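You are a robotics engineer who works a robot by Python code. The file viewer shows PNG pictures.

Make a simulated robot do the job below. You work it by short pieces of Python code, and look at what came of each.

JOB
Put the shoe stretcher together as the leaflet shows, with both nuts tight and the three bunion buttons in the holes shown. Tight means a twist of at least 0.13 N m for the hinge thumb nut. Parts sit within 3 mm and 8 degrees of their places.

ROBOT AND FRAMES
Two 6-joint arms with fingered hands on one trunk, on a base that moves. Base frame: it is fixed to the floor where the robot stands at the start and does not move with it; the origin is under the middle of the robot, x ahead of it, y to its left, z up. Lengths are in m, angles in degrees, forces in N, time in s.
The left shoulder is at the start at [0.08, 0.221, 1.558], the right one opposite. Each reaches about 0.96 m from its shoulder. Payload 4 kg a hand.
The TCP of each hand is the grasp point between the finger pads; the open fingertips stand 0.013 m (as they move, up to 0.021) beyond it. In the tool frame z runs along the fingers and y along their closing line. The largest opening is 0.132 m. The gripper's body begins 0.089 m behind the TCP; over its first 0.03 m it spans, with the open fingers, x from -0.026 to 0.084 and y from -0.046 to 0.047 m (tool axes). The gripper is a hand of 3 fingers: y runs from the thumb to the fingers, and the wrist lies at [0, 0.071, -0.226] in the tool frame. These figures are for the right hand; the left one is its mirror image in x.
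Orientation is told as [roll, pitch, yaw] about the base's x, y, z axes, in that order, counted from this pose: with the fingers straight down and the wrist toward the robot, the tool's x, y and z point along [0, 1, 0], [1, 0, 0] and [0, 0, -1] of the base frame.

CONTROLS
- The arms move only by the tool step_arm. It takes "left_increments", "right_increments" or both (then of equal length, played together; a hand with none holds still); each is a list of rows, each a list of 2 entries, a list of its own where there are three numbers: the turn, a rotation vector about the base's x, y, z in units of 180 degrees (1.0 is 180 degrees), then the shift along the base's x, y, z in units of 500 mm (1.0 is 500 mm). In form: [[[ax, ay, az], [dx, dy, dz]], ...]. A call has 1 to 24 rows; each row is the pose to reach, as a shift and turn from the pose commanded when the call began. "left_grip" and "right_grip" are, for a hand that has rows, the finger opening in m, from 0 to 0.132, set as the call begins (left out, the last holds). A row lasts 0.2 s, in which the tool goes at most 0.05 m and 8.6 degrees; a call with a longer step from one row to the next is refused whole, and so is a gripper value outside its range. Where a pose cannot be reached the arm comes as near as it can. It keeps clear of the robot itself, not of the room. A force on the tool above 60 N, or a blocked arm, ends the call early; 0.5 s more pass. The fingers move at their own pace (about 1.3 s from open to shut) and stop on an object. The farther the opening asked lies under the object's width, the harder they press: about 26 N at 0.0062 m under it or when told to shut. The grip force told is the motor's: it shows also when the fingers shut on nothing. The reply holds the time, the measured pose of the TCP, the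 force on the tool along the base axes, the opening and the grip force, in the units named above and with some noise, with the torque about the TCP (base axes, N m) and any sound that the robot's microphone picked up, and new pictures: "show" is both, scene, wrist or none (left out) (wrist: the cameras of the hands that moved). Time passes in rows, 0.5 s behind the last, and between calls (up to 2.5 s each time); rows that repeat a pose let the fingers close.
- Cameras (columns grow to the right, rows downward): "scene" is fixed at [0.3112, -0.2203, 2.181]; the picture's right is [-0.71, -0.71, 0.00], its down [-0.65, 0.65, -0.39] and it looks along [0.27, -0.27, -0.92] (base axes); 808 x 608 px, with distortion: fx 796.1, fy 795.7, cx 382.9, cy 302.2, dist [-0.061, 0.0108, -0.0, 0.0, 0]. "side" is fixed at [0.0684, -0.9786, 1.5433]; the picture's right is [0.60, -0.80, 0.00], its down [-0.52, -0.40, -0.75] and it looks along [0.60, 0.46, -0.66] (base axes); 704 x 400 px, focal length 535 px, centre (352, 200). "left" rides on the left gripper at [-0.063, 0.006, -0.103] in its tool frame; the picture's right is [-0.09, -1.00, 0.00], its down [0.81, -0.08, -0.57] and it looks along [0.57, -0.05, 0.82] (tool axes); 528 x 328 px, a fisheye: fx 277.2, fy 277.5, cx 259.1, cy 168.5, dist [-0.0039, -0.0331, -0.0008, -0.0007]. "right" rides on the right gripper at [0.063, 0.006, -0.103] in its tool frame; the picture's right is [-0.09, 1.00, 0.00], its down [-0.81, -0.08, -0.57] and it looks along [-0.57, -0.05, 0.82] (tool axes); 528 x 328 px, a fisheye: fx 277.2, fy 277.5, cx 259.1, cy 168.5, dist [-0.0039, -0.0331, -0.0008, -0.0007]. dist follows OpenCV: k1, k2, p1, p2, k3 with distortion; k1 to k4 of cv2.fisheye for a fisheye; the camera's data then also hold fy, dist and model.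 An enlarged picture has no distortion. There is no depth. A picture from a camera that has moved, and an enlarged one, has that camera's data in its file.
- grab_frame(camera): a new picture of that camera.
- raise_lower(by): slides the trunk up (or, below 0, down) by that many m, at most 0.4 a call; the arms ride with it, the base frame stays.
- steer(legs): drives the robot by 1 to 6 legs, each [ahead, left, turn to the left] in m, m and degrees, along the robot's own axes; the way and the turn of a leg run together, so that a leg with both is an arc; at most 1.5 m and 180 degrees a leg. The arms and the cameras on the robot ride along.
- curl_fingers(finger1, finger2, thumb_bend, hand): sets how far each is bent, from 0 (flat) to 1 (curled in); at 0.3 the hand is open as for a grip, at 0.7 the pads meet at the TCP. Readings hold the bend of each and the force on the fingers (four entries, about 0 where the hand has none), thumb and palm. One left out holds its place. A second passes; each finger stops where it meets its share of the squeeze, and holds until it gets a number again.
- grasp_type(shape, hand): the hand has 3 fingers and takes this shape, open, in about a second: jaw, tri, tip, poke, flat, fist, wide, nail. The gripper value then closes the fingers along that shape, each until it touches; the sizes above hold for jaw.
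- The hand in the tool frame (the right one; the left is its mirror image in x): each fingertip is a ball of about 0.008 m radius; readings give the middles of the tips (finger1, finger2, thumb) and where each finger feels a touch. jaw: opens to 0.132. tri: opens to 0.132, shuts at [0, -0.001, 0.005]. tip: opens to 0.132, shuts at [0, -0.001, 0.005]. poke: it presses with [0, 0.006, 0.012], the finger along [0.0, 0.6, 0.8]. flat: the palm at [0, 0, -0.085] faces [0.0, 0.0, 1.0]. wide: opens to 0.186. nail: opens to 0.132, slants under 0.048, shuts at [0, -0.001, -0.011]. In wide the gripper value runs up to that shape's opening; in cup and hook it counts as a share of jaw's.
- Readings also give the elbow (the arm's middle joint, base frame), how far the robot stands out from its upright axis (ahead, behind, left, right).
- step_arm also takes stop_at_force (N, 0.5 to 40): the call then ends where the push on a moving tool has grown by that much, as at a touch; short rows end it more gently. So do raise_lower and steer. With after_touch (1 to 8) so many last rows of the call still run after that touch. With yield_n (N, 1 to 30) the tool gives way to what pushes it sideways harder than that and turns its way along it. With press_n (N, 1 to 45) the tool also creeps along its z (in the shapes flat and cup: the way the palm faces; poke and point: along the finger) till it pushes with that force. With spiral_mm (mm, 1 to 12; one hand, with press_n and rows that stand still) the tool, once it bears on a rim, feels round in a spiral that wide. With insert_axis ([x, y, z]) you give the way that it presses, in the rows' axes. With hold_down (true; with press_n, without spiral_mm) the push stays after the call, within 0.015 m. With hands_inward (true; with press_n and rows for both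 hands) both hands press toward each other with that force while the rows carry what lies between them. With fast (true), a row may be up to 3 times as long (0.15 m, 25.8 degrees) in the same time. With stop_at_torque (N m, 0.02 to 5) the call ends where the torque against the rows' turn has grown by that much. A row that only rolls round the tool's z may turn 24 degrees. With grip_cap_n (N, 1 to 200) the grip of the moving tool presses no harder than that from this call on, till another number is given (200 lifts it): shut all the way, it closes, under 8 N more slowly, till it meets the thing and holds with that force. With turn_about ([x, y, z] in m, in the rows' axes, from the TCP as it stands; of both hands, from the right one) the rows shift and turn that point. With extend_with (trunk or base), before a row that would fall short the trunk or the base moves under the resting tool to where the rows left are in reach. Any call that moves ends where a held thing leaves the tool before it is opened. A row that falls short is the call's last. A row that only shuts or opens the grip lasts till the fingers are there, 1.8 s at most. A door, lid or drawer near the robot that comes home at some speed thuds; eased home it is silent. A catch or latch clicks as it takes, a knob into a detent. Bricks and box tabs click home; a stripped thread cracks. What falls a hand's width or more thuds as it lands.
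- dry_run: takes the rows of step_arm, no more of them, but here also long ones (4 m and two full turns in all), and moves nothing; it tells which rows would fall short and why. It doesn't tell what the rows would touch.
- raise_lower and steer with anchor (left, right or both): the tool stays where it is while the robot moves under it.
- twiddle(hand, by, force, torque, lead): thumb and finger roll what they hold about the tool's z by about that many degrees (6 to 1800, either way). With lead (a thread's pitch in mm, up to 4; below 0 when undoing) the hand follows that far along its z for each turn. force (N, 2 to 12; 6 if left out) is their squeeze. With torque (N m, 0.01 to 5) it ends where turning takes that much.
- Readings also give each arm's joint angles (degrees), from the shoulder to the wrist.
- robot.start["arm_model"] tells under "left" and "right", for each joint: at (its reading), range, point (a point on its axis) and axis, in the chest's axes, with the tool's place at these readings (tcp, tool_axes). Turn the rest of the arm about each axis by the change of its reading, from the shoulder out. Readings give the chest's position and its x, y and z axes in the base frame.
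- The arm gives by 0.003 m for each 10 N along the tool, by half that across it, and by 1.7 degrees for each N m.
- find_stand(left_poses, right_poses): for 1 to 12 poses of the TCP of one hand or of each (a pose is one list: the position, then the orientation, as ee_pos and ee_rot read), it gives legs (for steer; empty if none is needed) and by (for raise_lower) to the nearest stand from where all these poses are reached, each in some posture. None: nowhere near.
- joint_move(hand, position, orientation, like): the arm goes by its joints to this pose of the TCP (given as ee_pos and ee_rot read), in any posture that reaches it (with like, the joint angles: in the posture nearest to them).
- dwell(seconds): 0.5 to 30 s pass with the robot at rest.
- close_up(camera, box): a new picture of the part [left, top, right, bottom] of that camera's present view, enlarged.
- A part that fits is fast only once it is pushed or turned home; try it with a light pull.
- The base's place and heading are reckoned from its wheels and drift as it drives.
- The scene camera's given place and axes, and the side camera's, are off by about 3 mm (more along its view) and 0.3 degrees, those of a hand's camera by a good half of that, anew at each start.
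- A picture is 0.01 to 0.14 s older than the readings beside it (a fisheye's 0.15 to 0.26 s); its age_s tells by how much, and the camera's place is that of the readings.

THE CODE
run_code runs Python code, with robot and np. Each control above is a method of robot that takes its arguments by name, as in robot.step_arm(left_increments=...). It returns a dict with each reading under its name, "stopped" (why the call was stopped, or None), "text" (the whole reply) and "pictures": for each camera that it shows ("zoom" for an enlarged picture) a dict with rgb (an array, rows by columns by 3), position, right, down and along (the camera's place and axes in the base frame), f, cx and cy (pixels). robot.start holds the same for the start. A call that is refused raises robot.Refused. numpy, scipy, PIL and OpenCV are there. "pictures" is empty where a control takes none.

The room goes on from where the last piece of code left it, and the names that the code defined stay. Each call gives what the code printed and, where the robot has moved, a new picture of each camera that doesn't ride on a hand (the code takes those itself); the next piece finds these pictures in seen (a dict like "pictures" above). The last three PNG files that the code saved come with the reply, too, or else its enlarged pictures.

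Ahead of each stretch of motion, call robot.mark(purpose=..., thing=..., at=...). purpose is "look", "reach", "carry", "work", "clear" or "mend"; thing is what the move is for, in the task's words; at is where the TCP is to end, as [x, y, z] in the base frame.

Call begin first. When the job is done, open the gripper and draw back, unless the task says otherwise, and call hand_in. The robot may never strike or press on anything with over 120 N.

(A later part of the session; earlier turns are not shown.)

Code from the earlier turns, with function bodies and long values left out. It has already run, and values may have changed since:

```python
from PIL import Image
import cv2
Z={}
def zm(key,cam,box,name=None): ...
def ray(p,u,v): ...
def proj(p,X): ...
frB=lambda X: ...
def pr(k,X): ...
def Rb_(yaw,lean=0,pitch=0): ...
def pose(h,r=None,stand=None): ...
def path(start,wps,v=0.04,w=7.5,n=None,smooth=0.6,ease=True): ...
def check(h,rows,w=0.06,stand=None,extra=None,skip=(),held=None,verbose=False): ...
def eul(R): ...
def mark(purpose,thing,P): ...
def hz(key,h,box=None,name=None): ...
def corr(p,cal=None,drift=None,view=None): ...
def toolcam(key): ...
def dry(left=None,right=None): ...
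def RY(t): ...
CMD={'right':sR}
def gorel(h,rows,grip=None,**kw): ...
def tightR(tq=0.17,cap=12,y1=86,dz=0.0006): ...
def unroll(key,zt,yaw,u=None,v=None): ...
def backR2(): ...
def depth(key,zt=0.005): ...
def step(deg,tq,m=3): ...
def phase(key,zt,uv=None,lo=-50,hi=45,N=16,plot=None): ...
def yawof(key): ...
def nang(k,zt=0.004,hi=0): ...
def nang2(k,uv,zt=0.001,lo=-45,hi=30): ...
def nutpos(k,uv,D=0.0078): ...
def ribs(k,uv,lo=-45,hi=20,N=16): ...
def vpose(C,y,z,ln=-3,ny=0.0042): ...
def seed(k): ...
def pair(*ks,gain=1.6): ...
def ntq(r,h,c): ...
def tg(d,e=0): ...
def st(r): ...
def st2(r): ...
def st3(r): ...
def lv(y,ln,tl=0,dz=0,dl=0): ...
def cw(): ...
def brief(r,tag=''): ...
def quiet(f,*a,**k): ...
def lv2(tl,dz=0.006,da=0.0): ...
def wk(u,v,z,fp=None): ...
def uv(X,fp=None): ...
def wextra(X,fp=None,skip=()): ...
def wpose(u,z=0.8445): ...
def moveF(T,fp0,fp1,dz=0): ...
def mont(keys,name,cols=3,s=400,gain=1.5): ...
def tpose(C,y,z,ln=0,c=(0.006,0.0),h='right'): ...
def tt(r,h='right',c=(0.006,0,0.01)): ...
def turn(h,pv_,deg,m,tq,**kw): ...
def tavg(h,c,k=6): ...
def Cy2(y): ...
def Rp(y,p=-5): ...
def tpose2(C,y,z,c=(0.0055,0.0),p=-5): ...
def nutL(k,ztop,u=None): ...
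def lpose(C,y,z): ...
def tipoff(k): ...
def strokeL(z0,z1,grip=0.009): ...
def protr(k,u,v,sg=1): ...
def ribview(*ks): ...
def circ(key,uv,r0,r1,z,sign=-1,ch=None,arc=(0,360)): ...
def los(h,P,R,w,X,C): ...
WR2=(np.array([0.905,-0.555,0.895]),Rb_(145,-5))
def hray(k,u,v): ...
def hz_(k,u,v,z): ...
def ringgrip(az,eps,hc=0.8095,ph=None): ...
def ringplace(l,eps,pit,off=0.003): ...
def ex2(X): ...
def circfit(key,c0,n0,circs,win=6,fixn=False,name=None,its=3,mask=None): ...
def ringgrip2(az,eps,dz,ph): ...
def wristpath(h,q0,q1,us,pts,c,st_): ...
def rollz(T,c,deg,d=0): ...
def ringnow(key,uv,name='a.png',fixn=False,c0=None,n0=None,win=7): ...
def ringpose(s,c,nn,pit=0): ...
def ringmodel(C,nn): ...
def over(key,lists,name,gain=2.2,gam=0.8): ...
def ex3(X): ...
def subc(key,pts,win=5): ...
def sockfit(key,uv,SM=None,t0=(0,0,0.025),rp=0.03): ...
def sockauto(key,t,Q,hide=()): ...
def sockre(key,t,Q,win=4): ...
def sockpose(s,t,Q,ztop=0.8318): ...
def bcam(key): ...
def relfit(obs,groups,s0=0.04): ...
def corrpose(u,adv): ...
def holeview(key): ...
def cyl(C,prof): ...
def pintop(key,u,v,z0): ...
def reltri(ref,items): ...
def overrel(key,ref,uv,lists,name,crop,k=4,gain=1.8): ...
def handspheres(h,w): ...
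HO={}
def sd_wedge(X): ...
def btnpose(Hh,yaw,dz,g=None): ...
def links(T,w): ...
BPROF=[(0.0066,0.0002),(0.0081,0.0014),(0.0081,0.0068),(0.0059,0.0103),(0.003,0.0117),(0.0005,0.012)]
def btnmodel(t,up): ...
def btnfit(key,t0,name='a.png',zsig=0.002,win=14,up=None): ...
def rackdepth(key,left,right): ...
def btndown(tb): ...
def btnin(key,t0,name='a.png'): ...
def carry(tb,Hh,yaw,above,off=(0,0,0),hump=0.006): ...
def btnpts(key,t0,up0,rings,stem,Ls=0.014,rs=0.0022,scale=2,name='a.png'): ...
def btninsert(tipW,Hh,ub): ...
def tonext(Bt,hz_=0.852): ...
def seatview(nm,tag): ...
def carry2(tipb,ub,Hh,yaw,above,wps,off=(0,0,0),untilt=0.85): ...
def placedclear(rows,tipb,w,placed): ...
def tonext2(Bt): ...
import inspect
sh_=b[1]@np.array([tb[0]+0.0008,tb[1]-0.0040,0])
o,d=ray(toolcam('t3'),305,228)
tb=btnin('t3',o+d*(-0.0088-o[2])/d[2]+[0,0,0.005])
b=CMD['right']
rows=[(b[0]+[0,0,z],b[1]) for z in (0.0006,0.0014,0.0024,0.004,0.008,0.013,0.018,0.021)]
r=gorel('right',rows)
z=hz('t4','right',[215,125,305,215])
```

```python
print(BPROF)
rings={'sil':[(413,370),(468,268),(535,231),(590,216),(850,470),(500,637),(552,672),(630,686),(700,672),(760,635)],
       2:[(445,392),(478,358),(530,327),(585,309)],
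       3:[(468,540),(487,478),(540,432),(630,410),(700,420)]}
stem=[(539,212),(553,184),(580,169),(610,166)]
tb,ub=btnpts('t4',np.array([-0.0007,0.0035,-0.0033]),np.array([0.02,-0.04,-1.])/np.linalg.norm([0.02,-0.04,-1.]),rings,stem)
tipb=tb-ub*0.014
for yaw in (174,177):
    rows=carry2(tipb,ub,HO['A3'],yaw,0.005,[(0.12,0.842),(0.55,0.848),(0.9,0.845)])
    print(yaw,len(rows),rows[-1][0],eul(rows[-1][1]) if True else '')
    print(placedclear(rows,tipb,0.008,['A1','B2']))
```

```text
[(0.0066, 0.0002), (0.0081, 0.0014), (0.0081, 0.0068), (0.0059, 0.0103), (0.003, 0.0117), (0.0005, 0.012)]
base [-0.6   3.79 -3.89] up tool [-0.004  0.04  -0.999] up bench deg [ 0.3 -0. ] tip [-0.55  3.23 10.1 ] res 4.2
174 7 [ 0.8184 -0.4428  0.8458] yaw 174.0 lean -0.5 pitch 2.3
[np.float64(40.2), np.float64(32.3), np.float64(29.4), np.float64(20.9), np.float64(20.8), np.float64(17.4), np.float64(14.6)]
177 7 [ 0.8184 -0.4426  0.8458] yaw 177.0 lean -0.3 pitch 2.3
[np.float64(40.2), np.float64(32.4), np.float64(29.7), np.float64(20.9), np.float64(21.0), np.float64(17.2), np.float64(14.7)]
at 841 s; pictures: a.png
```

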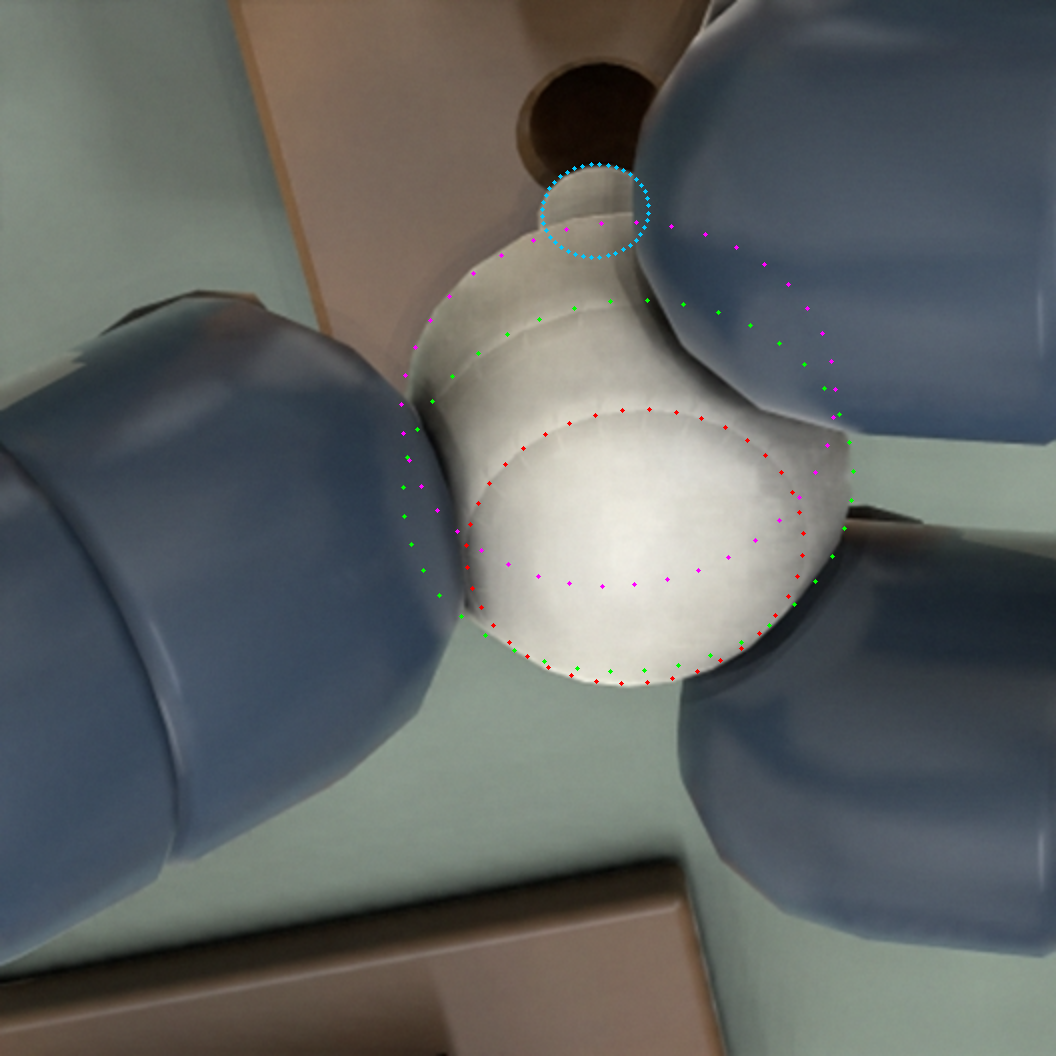

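```python
rows=carry2(tipb,ub,HO['A3'],174,0.005,[(0.12,0.842),(0.55,0.848),(0.9,0.845)])
check('right',rows,0.008,extra=ex3,skip=('rack','w_wedge')); dry(right=rows)
low=[(rows[-1][0]-[0,0,z],rows[-1][1]) for z in (0.01,0.019)]
print(placedclear(low,tipb,0.008,['A1','B2']),placedclear(low,tipb,0.017,['A1','B2']))
for T in rows: print((T[0]+T[1]@tipb).round(4))
zm('u1','scene',[425,175,520,235],'a.png'); zm('u2','scene',[465,305,575,380],'b.png')
print(HO)
```

```text
right 7 rows; margin 18, min elbow 87, max dq 4, clearance (0.0137, 'w_half1', 28, 6) end q [   8.  -18.  101.  -15.  -48. -154.]
every row is in reach
[np.float64(8.6), np.float64(5.5)] [np.float64(7.6), np.float64(2.9)]
[ 0.8998 -0.3695  0.8371]
[ 0.8839 -0.383   0.8436]
[ 0.8668 -0.3976  0.8463]
[ 0.8496 -0.4122  0.847 ]
[ 0.8326 -0.4267  0.845 ]
[ 0.8207 -0.4368  0.84  ]
[ 0.8148 -0.4418  0.8359]
{'A1': array([ 0.8257, -0.3951,  0.8305]), 'A2': array([ 0.8226, -0.419 ,  0.831 ]), 'A3': array([ 0.8148, -0.4418,  0.8309]), 'B1': array([ 0.7689, -0.3941,  0.8307]), 'B2': array([ 0.7703, -0.4182,  0.8307]), 'B3': array([ 0.7767, -0.4414,  0.8309])}
at 841 s; pictures: scene, side, a.png, b.png
```

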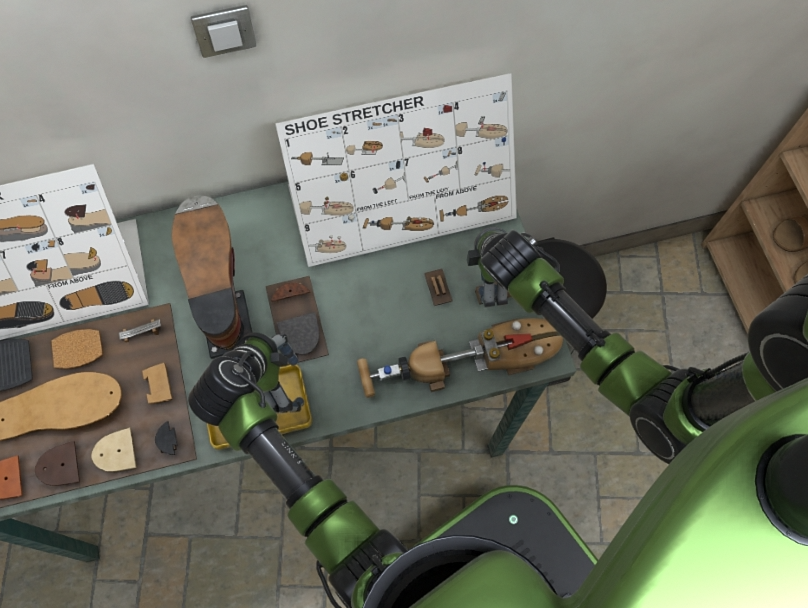

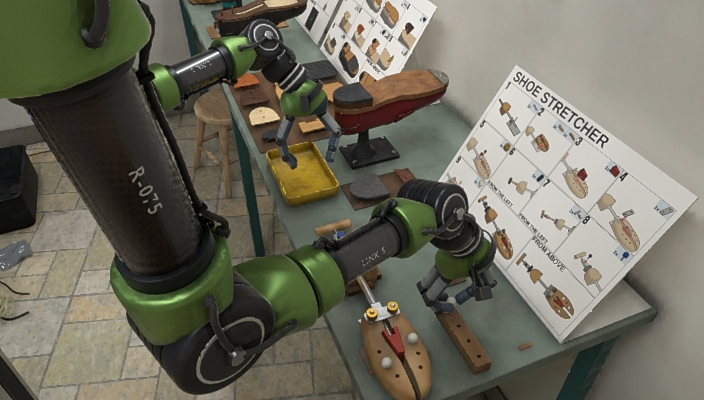

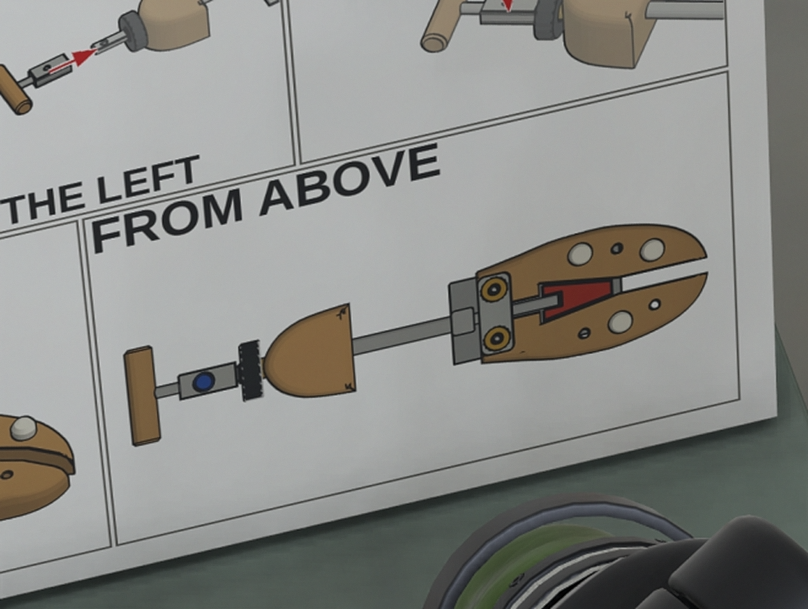

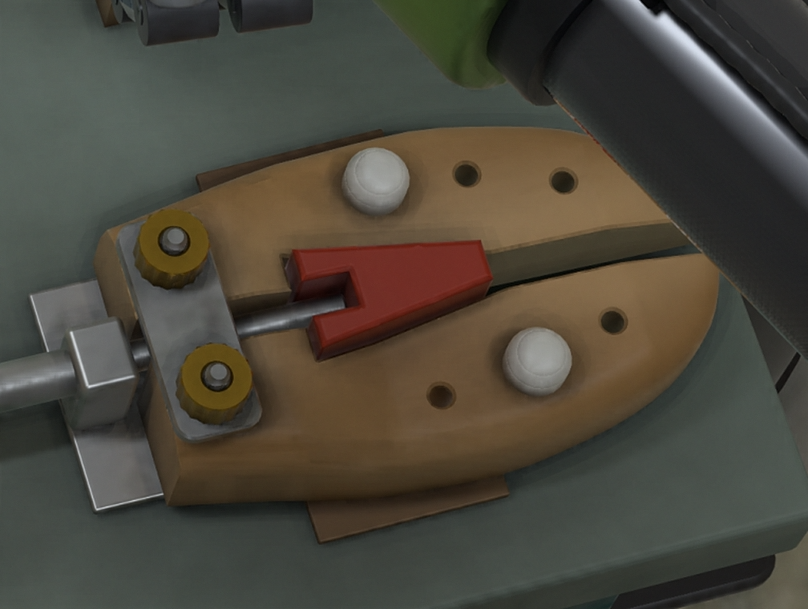

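```python
for yaw in (170,174,178,181,184):
    rows=carry2(tipb,ub,HO['A3'],yaw,0.005,[(0.12,0.842),(0.55,0.848),(0.9,0.845)])
    low=[(rows[-1][0]-[0,0,z],rows[-1][1]) for z in (0.019,)]
    print(yaw,placedclear(low,tipb,0.008,['A1','B2']),placedclear(low,tipb,0.017,['A1','B2']),placedclear(low,tipb,0.017,[]))
    check('right',rows+low,0.008,extra=ex3,skip=('rack','w_wedge'))
```

```text
170 [np.float64(4.5)] [np.float64(2.8)] [np.float64(4.2)]
right 8 rows; margin 24, min elbow 87, max dq 4, clearance (-0.0051, 'w_half1', 22, 7) end q [   7.  -17.   97.  -20.  -46. -147.]
174 [np.float64(5.5)] [np.float64(2.9)] [np.float64(5.6)]
right 8 rows; margin 18, min elbow 87, max dq 4, clearance (-0.0051, 'w_half1', 22, 7) end q [   8.  -17.   97.  -16.  -45. -153.]
178 [np.float64(5.7)] [np.float64(3.4)] [np.float64(6.9)]
right 8 rows; margin 11, min elbow 87, max dq 4, clearance (-0.0051, 'w_half1', 22, 7) end q [   9.  -17.   97.  -12.  -44. -160.]
181 [np.float64(6.1)] [np.float64(4.0)] [np.float64(7.7)]
right 8 rows; margin 6, min elbow 87, max dq 5, clearance (-0.0051, 'w_half1', 22, 7) end q [  10.  -17.   97.   -9.  -43. -165.]
184 [np.float64(6.6)] [np.float64(4.8)] [np.float64(8.4)]
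right 8 rows; margin 1, min elbow 87, max dq 5, clearance (-0.0051, 'w_half1', 22, 7) end q [  10.  -18.   97.   -6.  -42. -170.]
at 841 s; pictures: none, as the robot has not moved
```

```python
rows=carry2(tipb,ub,HO['A3'],178,0.005,[(0.12,0.842),(0.55,0.848),(0.9,0.845)])
if dry(right=rows):
    mark('carry','bunion button',rows[-1][0]); r=gorel('right',rows); tt(r)
    z=hz('u3','right',[215,100,305,190]); Image.fromarray(np.clip(z['rgb']*1.5,0,255).astype(np.uint8)).resize((1056,1056),Image.LANCZOS).save('a.png')
    p=proj(corr(dict(robot.grab_frame(camera='side')['pictures']['side'],cam='side')),frB(HO['A3'][None]))[0]; print(p)
    zm('u4','side',[int(p[0]-30),int(p[1]-36),int(p[0]+30),int(p[1]+14)],'b.png')
    hz('u5','left',[258,245,298,285],'c.png')
    print(pr('u4',HO['A3']), proj(bcam('u3'),HO['A3'][None]), proj(bcam('u5'),HO['A3'][None]))
```

```text
every row is in reach
right t=843.1 [ 0.8185 -0.4416  0.8452] yaw 178.3 lean -0.4 pitch 2.6 F [-0.5  0.4 -0.8] M [0.03 0.02 0.  ] w 0.0083 g 5.2 ff [2.0, 2.3, 0.0, 0.1, 3.7, 0.1] q [8.6, -18.8, 0.0, 101.6, -11.4, -46.6, -160.7]
  > right joints allow a turn about the tool's z of: [120.0, 0.0]
  > stops so far: 1, the hardest at 66 N
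  tips [[11.9, 12.0, -10.8], [-12.2, 11.9, -10.9], [-0.1, -11.6, -12.9]] touch [[6.0, 8.0, -12.1], [-5.8, 7.2, -8.4], [-1.0, -4.2, -11.1]] bend [0.73, 0.73, 0.55] T 0.003
[420.6236 367.1938]
[[357.0019 289.5816]] [[314.7686 224.5464]] [[389.9693 280.616 ]]
at 843 s; pictures: scene, side, a.png, b.png, c.png
```

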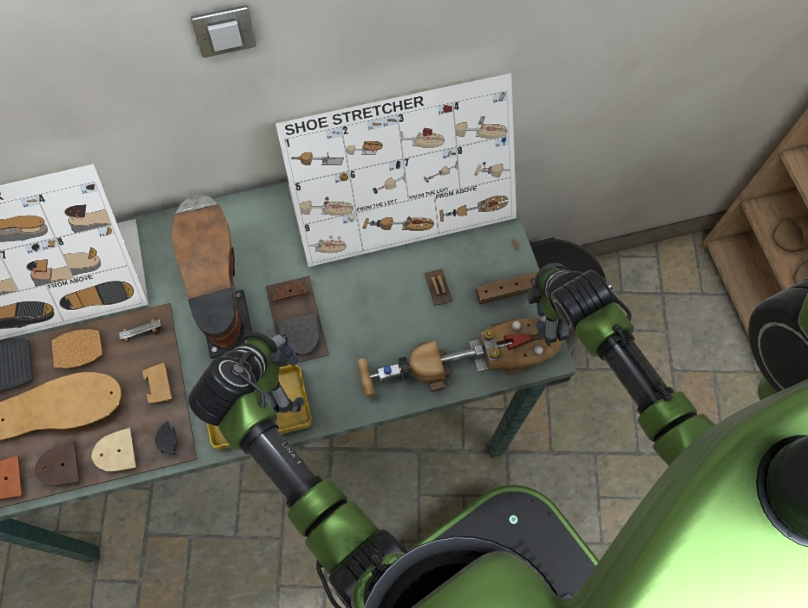

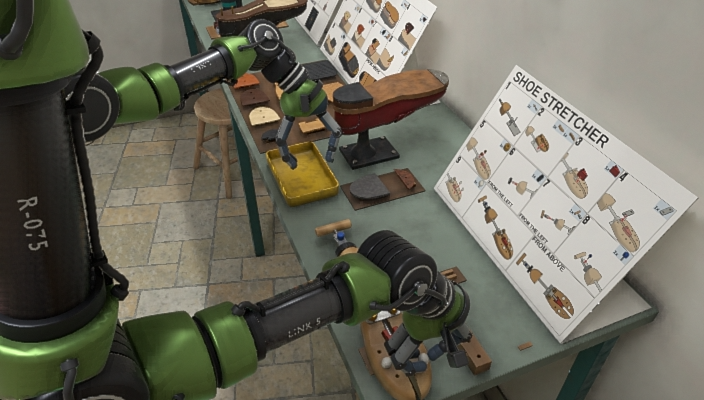

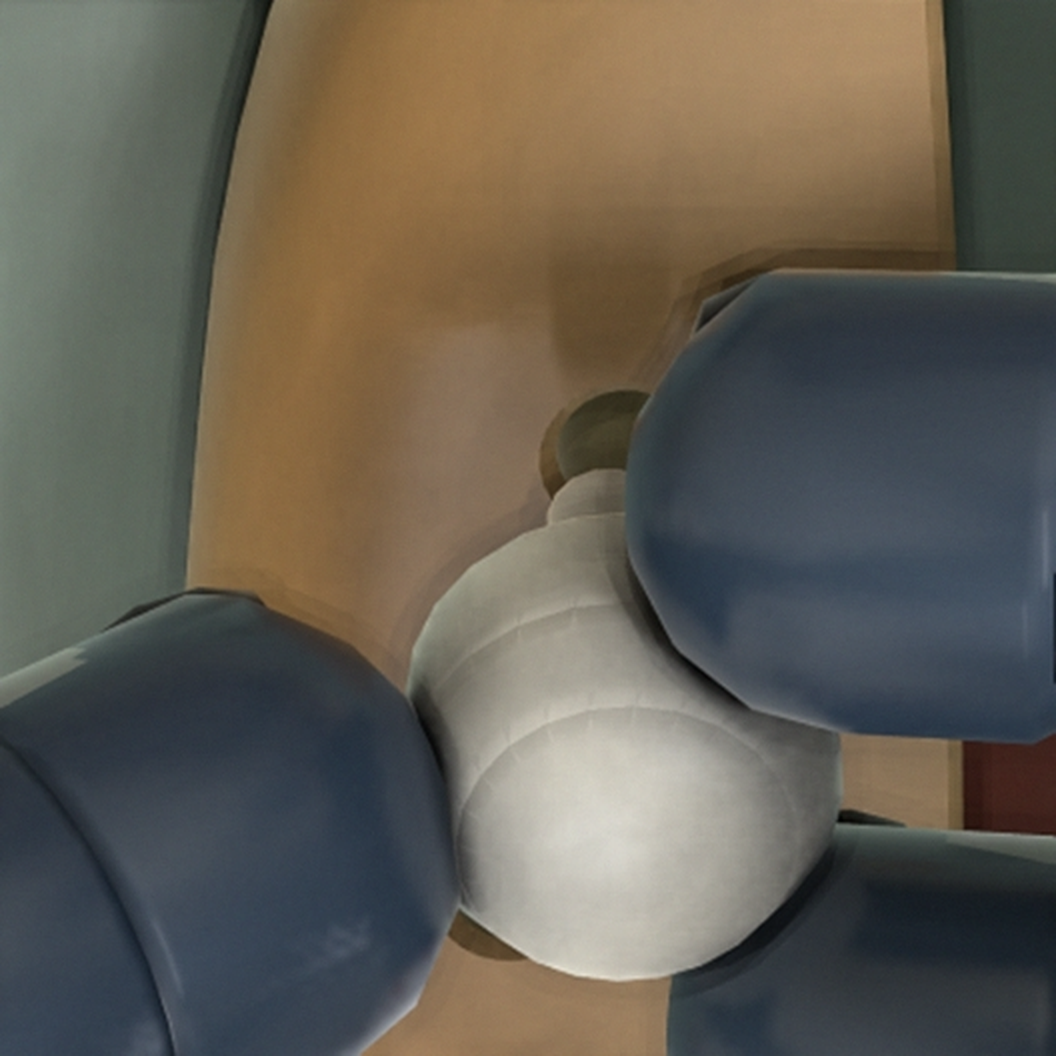

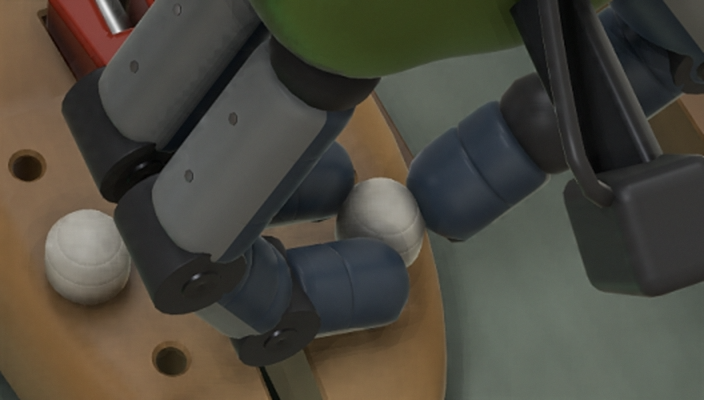

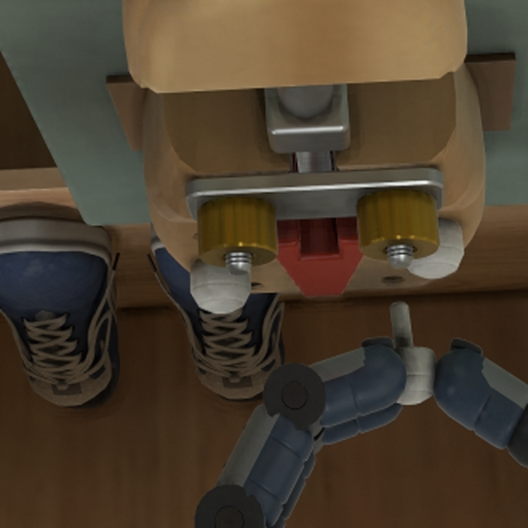

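```python
def crop(key,box,k,gain=1.6):
    im=np.clip(Z[key]['rgb']*gain,0,255).astype(np.uint8); return cv2.resize(im[box[1]:box[3],box[0]:box[2]],None,fx=k,fy=k,interpolation=cv2.INTER_CUBIC)
def drawc(img,pts,box,k,col):
    for q in pts: cv2.circle(img,(int(round((q[0]+0.5-box[0])*k-0.5)),int(round((q[1]+0.5-box[1])*k-0.5))),1,col,-1)
th=np.radians(np.arange(0,360,8.)); ci=np.c_[np.cos(th),np.sin(th),0*th]
box=(250,175,360,285); k=7; im=crop('u3',box,k); c=bcam('u3')
hc=proj(c,HO['A3'][None])[0]; 
for r_ in (0.0036,): drawc(im,proj(c,HO['A3']+ci*r_)-hc+[310.5,228.5],box,k,(0,255,0))
ct=toolcam('u3'); tc=proj(ct,tipb[None])[0]; print(tc); drawc(im,proj(ct,tipb+ci*0.0022+[0,0,-0.0004]),box,k,(0,200,255))
box2=(360,255,437,332); im2=crop('u5',box2,10)
Image.fromarray(np.hstack([im,im2])).save('a.png')
```

```text
[296.6679 252.3486]
at 843 s; pictures: a.png
```

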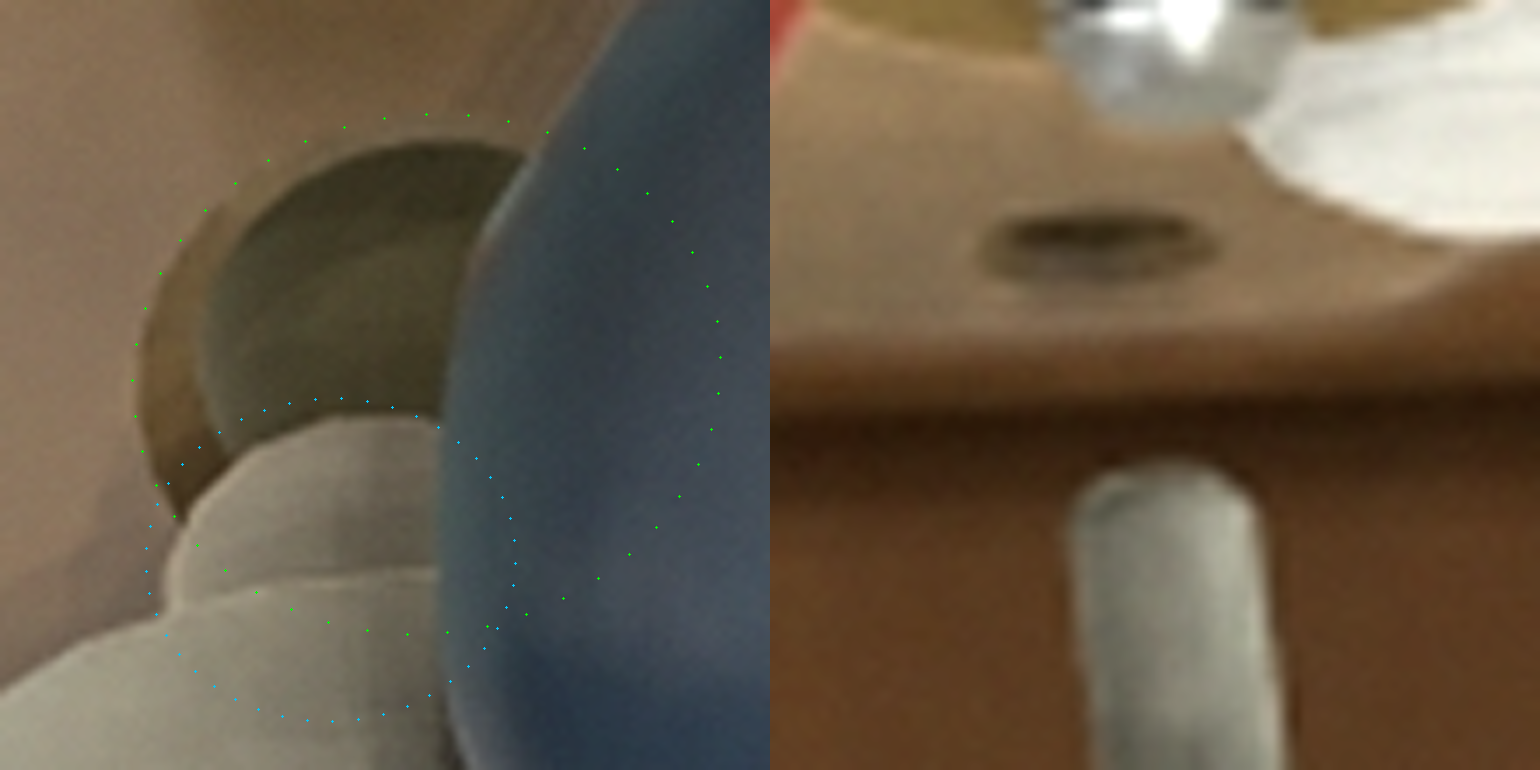

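```python
tipW=reltri(HO['A3'],[('u3',(308.5,229),(299.8,254.5)),('u5',(392.5,279.3),(399.1,303.2))])
rings={'sil':[(410,668),(436,602),(492,551),(548,524),(600,515),(841,760),(500,937),(560,971),(625,981),(690,970),(755,935)],
       2:[(445,680),(480,650),(530,620),(580,606)],
       3:[(462,835),(490,770),(545,725),(630,707),(700,718)]}
stem=[(547,510),(556,492),(580,473),(610,469)]
tb2,ub2=btnpts('u3',tb,ub,rings,stem)
P,R=pose('right'); print('model tip rel',((P+R@(tb2-ub2*0.014))-HO['A3'])*1000)
```

```text
rel mm [ 1.12 -1.08  6.02] res mm [-0.1   0.01 -0.1   0.01]
base [-0.34  3.81 -4.46] up tool [ 0.006  0.022 -1.   ] up bench deg [ 1.3 -0.7] tip [-0.42  3.51  9.53] res 4.0
model tip rel [-0.302   0.7881  4.9181]
at 843 s; pictures: a.png
```

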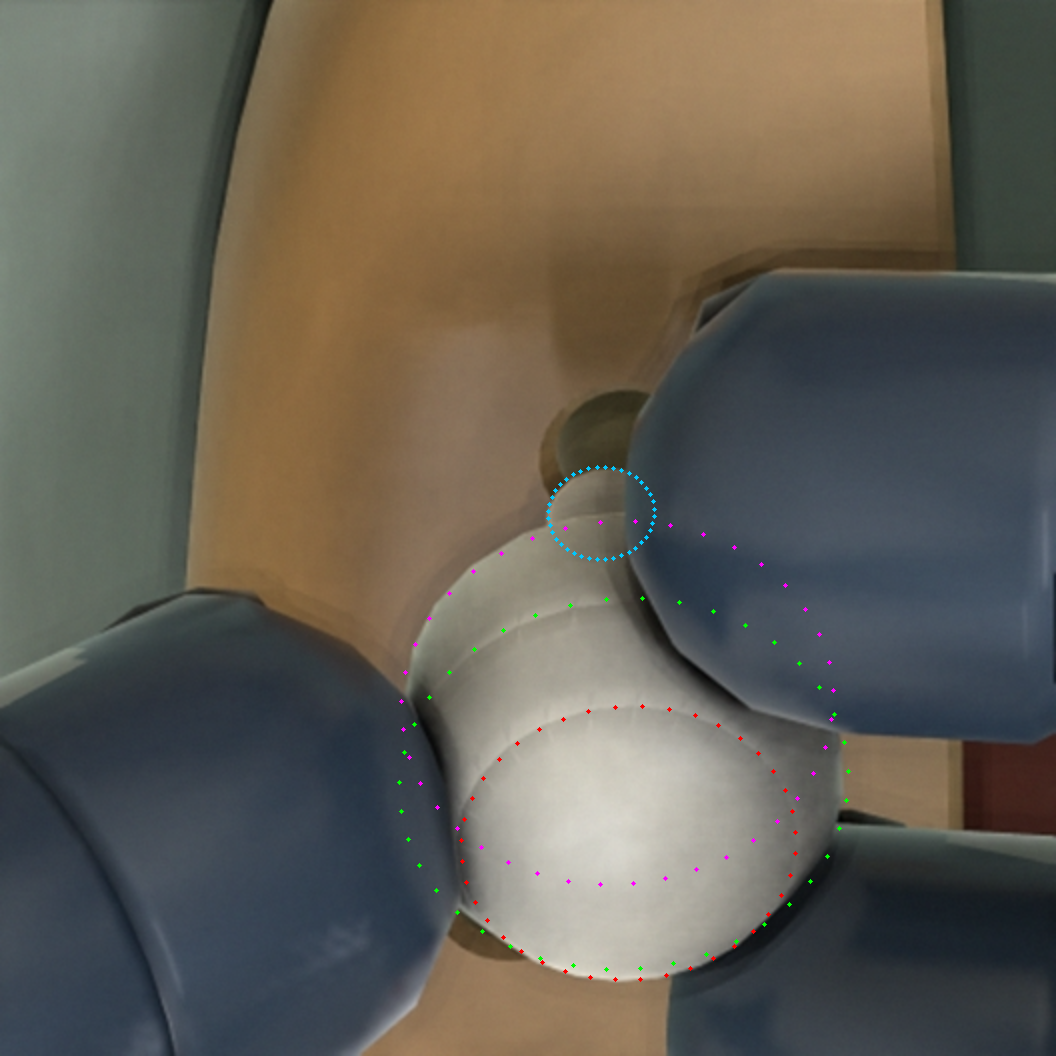

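```python
ub=ub2; r=btninsert(tipW,HO['A3'],ub)
z=hz('u6','right',[215,100,305,190]); Image.fromarray(np.clip(z['rgb']*1.5,0,255).astype(np.uint8)).save('a.png')
zm('u7','side',[int(p[0]-30),int(p[1]-30),int(p[0]+30),int(p[1]+20)],'b.png')
hz('u8','left',[268,245,308,285],'c.png')
```

```text
right t=845.8 [ 0.8161 -0.4407  0.8277] yaw 178.2 lean -0.4 pitch 2.5 F [-0.1  0.6  1.3] M [ 0.04 -0.01  0.01] w 0.0053 g 2.1 ff [1.5, 0.8, 0.1, 0.1, 2.7, 0.0] q [8.3, -18.4, 0.0, 98.5, -12.2, -44.0, -159.4]
STOPPED: stopped in row 9 (right hand): the force on the tool changed by as much as was asked; the commanded pose now lies on the row's line, as far along as the tool got
  > right joints allow a turn about the tool's z of: [120.0, 0.0]
  > stops so far: 1, the hardest at 66 N
  > stopped in row 9 (right hand): the force on the tool changed by as much as was asked; the commanded pose now lies on the row's line, as far along as the tool got
  tips [[12.6, 11.1, -11.0], [-12.3, 10.4, -11.0], [0.1, -11.2, -13.4]] touch [[6.6, 6.8, -6.4], [-6.4, 6.3, -11.5], [-3.1, -6.7, -6.2]] bend [0.73, 0.73, 0.56] T 0.011
went down 18.2 of 20.0
at 846 s; pictures: scene, side, a.png, b.png, c.png
```

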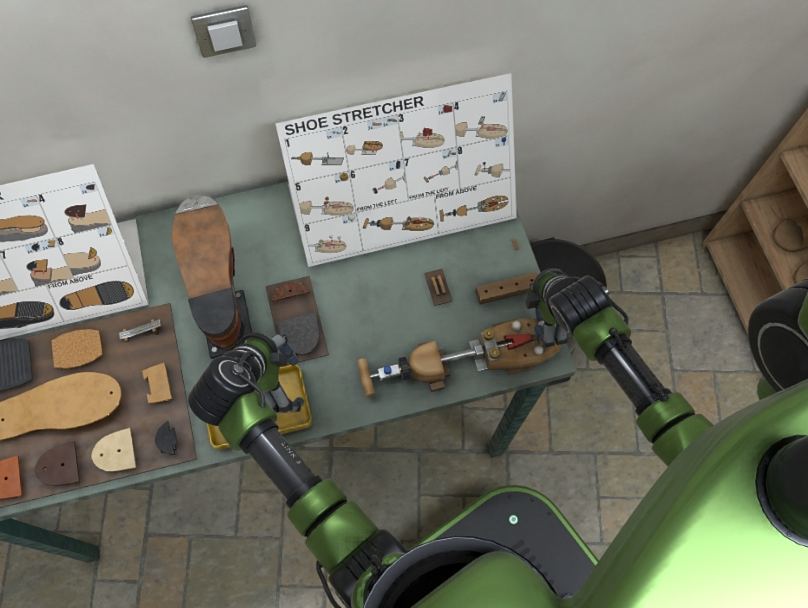

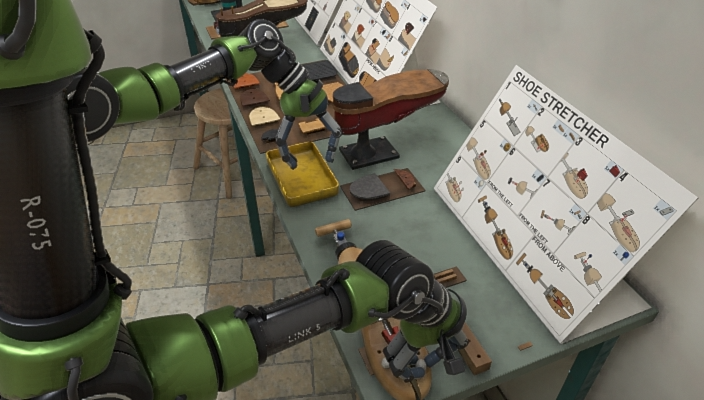

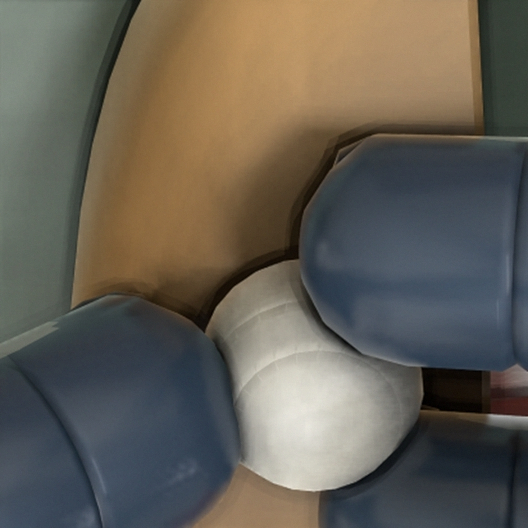

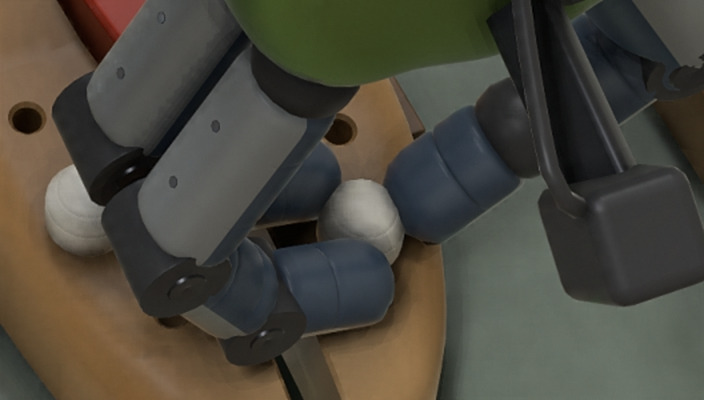

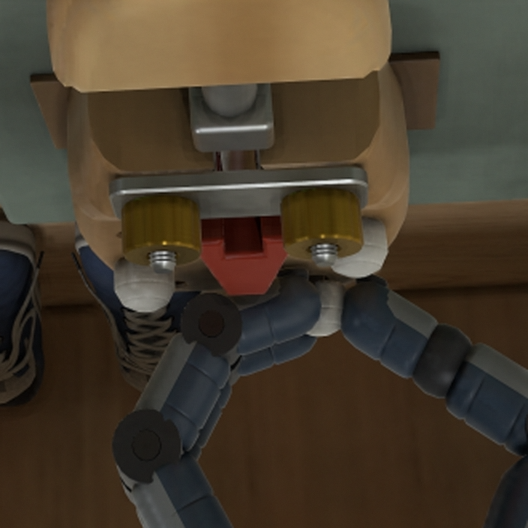

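```python
b=CMD['right']
rows=[(b[0]+[0,0,z],b[1]) for z in (0.0005,0.0015,0.005,0.02)]
mark('clear','bunion button',rows[-1][0]); r=gorel('right',rows,0.017); tt(r)
z=hz('u9','right',[215,85,335,205]); Image.fromarray(np.clip(z['rgb']*1.4,0,255).astype(np.uint8)).save('a.png')
zm('u10','side',[int(p[0]-30),int(p[1]-30),int(p[0]+30),int(p[1]+20)],'b.png')
hz('u11','left',[268,245,308,285],'c.png')
```

```text
right t=847.7 [ 0.8158 -0.4413  0.8475] yaw 178.2 lean -0.4 pitch 2.5 F [ 0.9  0.3 -0.6] M [-0.01  0.02 -0.03] w 0.0158 g 0.2 ff [0.0, 0.0, 0.0, 0.1, 0.0, 0.0] q [8.2, -19.3, 0.0, 102.4, -11.6, -47.0, -160.3]
  > right joints allow a turn about the tool's z of: [110.0, 0.0]
  > stops so far: 1, the hardest at 66 N
  tips [[11.9, 15.8, -10.2], [-12.6, 15.6, -10.8], [-0.8, -16.8, -12.0]] touch [] bend [0.7, 0.71, 0.51] T -0.035
at 848 s; pictures: scene, side, a.png, b.png, c.png
```

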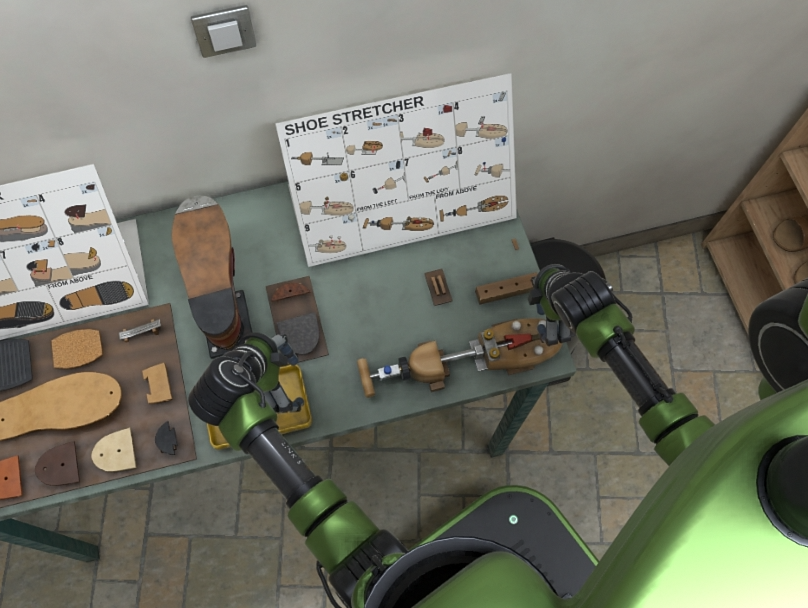

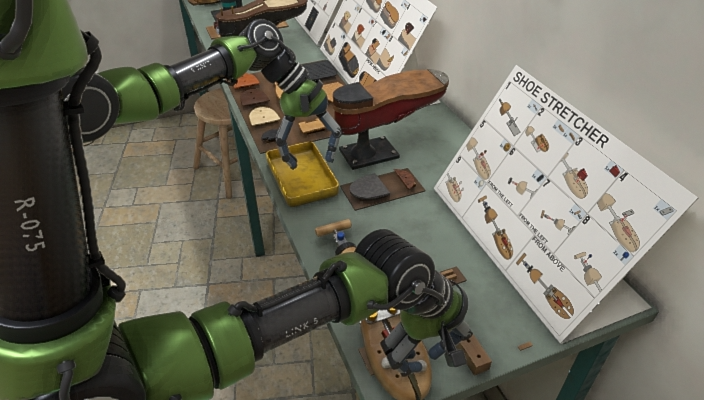

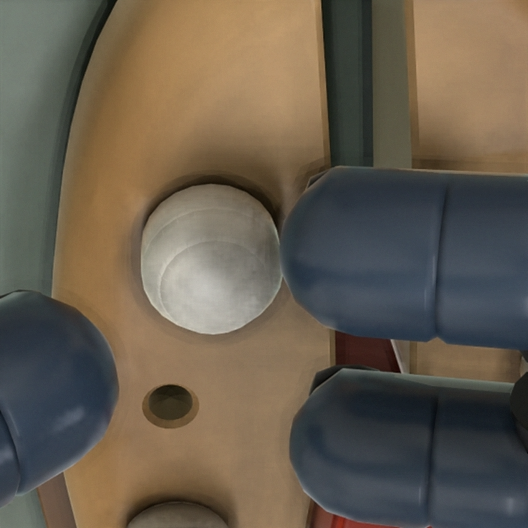

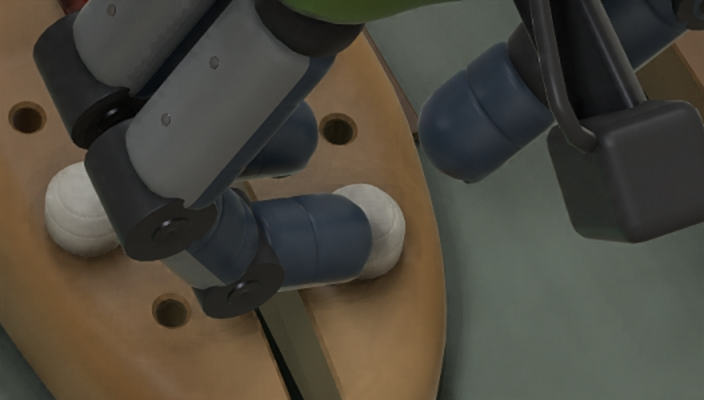

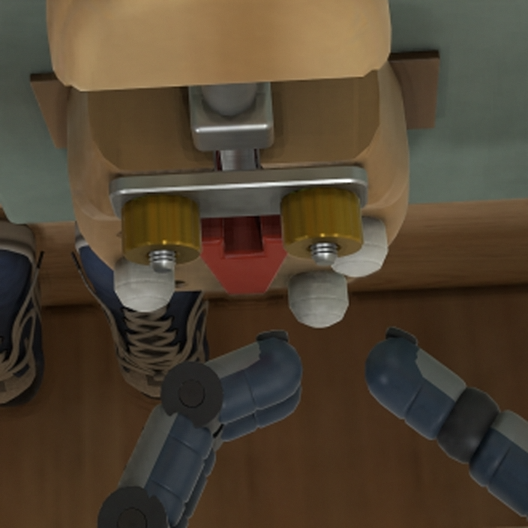

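```python
c=bcam('u11'); box=(270,250,370,350); k=7; im=crop('u11',box,k)
off=np.array([392.5,279.3])-proj(bcam('u5'),HO['A3'][None])[0]; print(off)
for (r_,z_),col in zip(BPROF,[(255,255,0),(255,0,255),(0,255,0),(255,0,0),(0,0,255),(0,0,255)]):
    drawc(im,proj(c,HO['A3']+ci*r_+[0,0,z_])+off,box,k,col)
Image.fromarray(im).save('a.png')
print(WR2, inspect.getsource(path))
b=CMD['right']
rows=path(b,[(b[0]+[0.005,-0.01,0.035],b[1]),(np.array([0.86,-0.56,0.95]),Rb_(145,0))],v=0.04,w=8)
check('right',rows,0.08,extra=ex3); dry(right=rows)
for T in rows: print(T[0],eul(T[1]))
```

```text
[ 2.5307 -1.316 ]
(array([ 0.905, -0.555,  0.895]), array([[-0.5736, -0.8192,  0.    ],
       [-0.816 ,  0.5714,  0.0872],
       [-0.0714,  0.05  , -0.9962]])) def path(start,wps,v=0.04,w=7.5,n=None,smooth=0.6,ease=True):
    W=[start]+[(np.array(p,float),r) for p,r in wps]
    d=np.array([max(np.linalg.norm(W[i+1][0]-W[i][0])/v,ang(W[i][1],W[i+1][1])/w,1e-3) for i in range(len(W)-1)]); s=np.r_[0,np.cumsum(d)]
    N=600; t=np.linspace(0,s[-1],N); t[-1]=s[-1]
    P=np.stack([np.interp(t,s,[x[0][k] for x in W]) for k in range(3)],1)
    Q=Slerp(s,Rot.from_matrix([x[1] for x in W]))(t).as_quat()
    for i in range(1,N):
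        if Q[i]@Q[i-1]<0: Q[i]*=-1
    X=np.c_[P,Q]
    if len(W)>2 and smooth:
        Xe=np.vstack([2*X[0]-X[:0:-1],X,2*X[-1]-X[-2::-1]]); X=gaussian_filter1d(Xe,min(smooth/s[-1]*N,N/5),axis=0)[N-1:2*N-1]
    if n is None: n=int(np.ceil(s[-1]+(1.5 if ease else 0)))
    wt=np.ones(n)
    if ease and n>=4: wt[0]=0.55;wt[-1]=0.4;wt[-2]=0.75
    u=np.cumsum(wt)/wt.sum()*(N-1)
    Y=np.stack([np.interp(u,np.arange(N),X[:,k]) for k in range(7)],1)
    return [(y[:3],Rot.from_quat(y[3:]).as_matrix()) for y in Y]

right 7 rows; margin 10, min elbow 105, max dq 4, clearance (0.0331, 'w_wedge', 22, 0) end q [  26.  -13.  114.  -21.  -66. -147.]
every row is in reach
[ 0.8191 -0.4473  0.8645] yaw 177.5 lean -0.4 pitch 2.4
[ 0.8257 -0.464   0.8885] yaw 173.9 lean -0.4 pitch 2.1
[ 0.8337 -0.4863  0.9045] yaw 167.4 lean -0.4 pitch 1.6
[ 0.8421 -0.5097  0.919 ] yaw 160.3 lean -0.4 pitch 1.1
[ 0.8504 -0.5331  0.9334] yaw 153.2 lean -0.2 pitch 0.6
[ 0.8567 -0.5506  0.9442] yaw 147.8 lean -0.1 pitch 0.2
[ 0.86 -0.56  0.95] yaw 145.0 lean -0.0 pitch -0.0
at 848 s; pictures: scene, side, a.png
```

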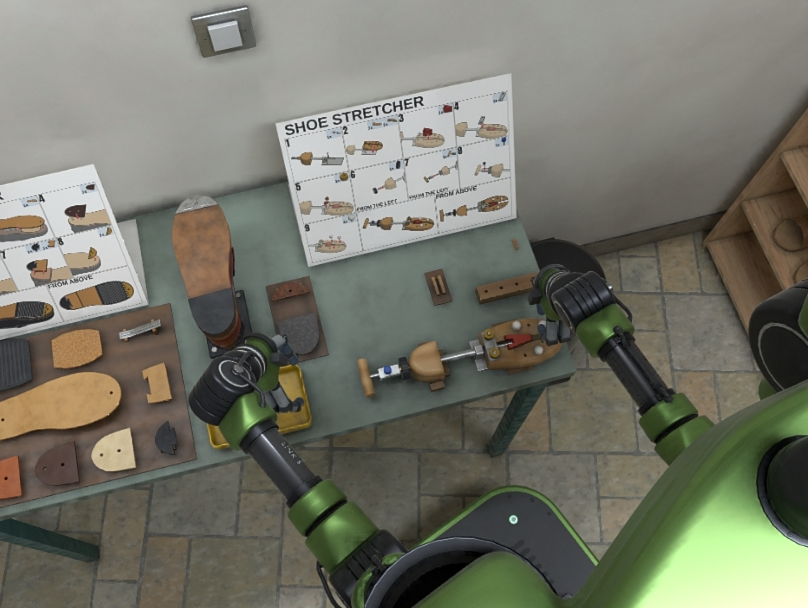

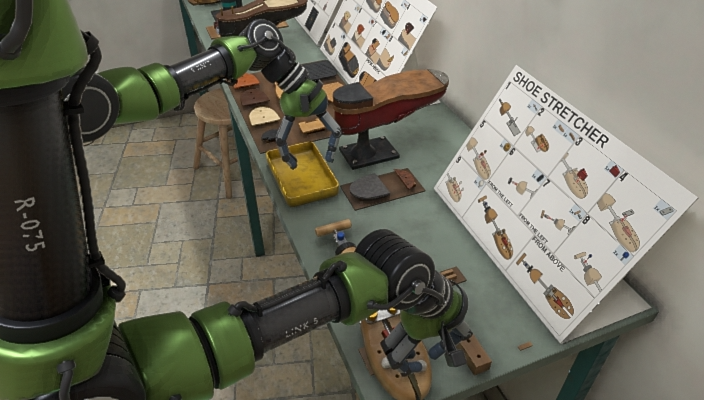

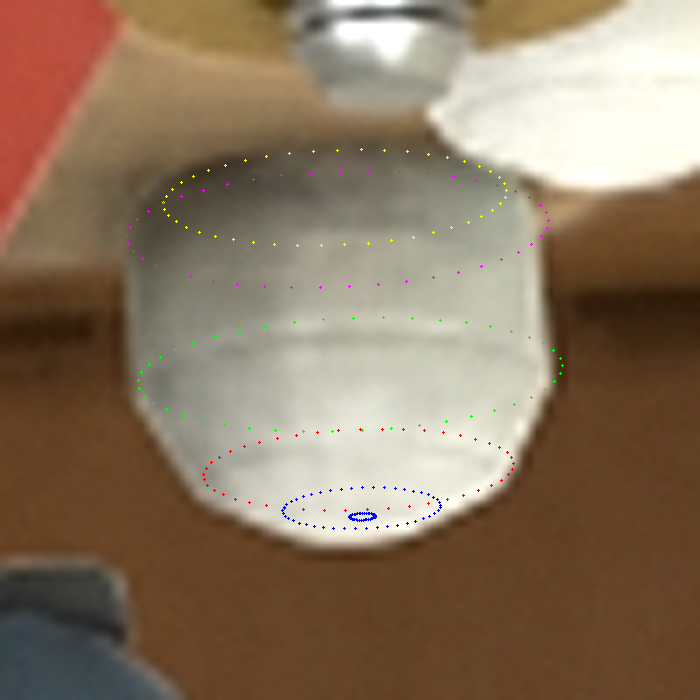

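```python
for w in (0.017,0.03,0.04,0.048,0.06,0.08):
    print(w,placedclear([b]+rows[:3],np.array([0,0,-0.05]),w,['A1','B2','A3']), links(b,w)[:,2].min().round(4))
```

```text
0.017 [np.float64(12.7), np.float64(27.4), np.float64(49.6), np.float64(69.9)] 0.8584
0.03 [np.float64(15.1), np.float64(29.9), np.float64(50.5), np.float64(69.5)] 0.8582
0.04 [np.float64(15.5), np.float64(32.2), np.float64(51.6), np.float64(69.5)] 0.8579
0.048 [np.float64(14.1), np.float64(31.8), np.float64(52.7), np.float64(69.7)] 0.8578
0.06 [np.float64(12.0), np.float64(30.1), np.float64(54.8), np.float64(70.3)] 0.8575
0.08 [np.float64(11.2), np.float64(29.0), np.float64(56.6), np.float64(72.3)] 0.8571
at 848 s; pictures: none, as the robot has not moved
```

```python
mark('clear','shoe stretcher',rows[-1][0]); r=gorel('right',rows,0.046); tt(r)
zm('f1','scene',[345,305,575,405],'a.png'); zm('f2','side',[345,285,465,400],'b.png'); zm('f3','scene',[465,305,575,380],'c.png')
```

```text
right t=849.6 [ 0.861  -0.5607  0.9502] yaw 144.8 lean -0.0 pitch -0.0 F [-0.1  0.1 -0.4] M [0.04 0.03 0.  ] w 0.0449 g 0.1 ff [0.0, 0.0, 0.0, 0.0, 0.0, 0.0] q [26.0, -13.8, 0.0, 114.6, -20.5, -66.1, -147.6]
  > right joints allow a turn about the tool's z of: [80.0, -10.0]
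  > stops so far: 1, the hardest at 66 N
  tips [[11.5, 30.9, -10.3], [-12.1, 30.5, -10.4], [0.1, -31.7, -12.0]] touch [] bend [0.6, 0.6, 0.48] T 0.001
at 850 s; pictures: scene, side, a.png, b.png, c.png
```

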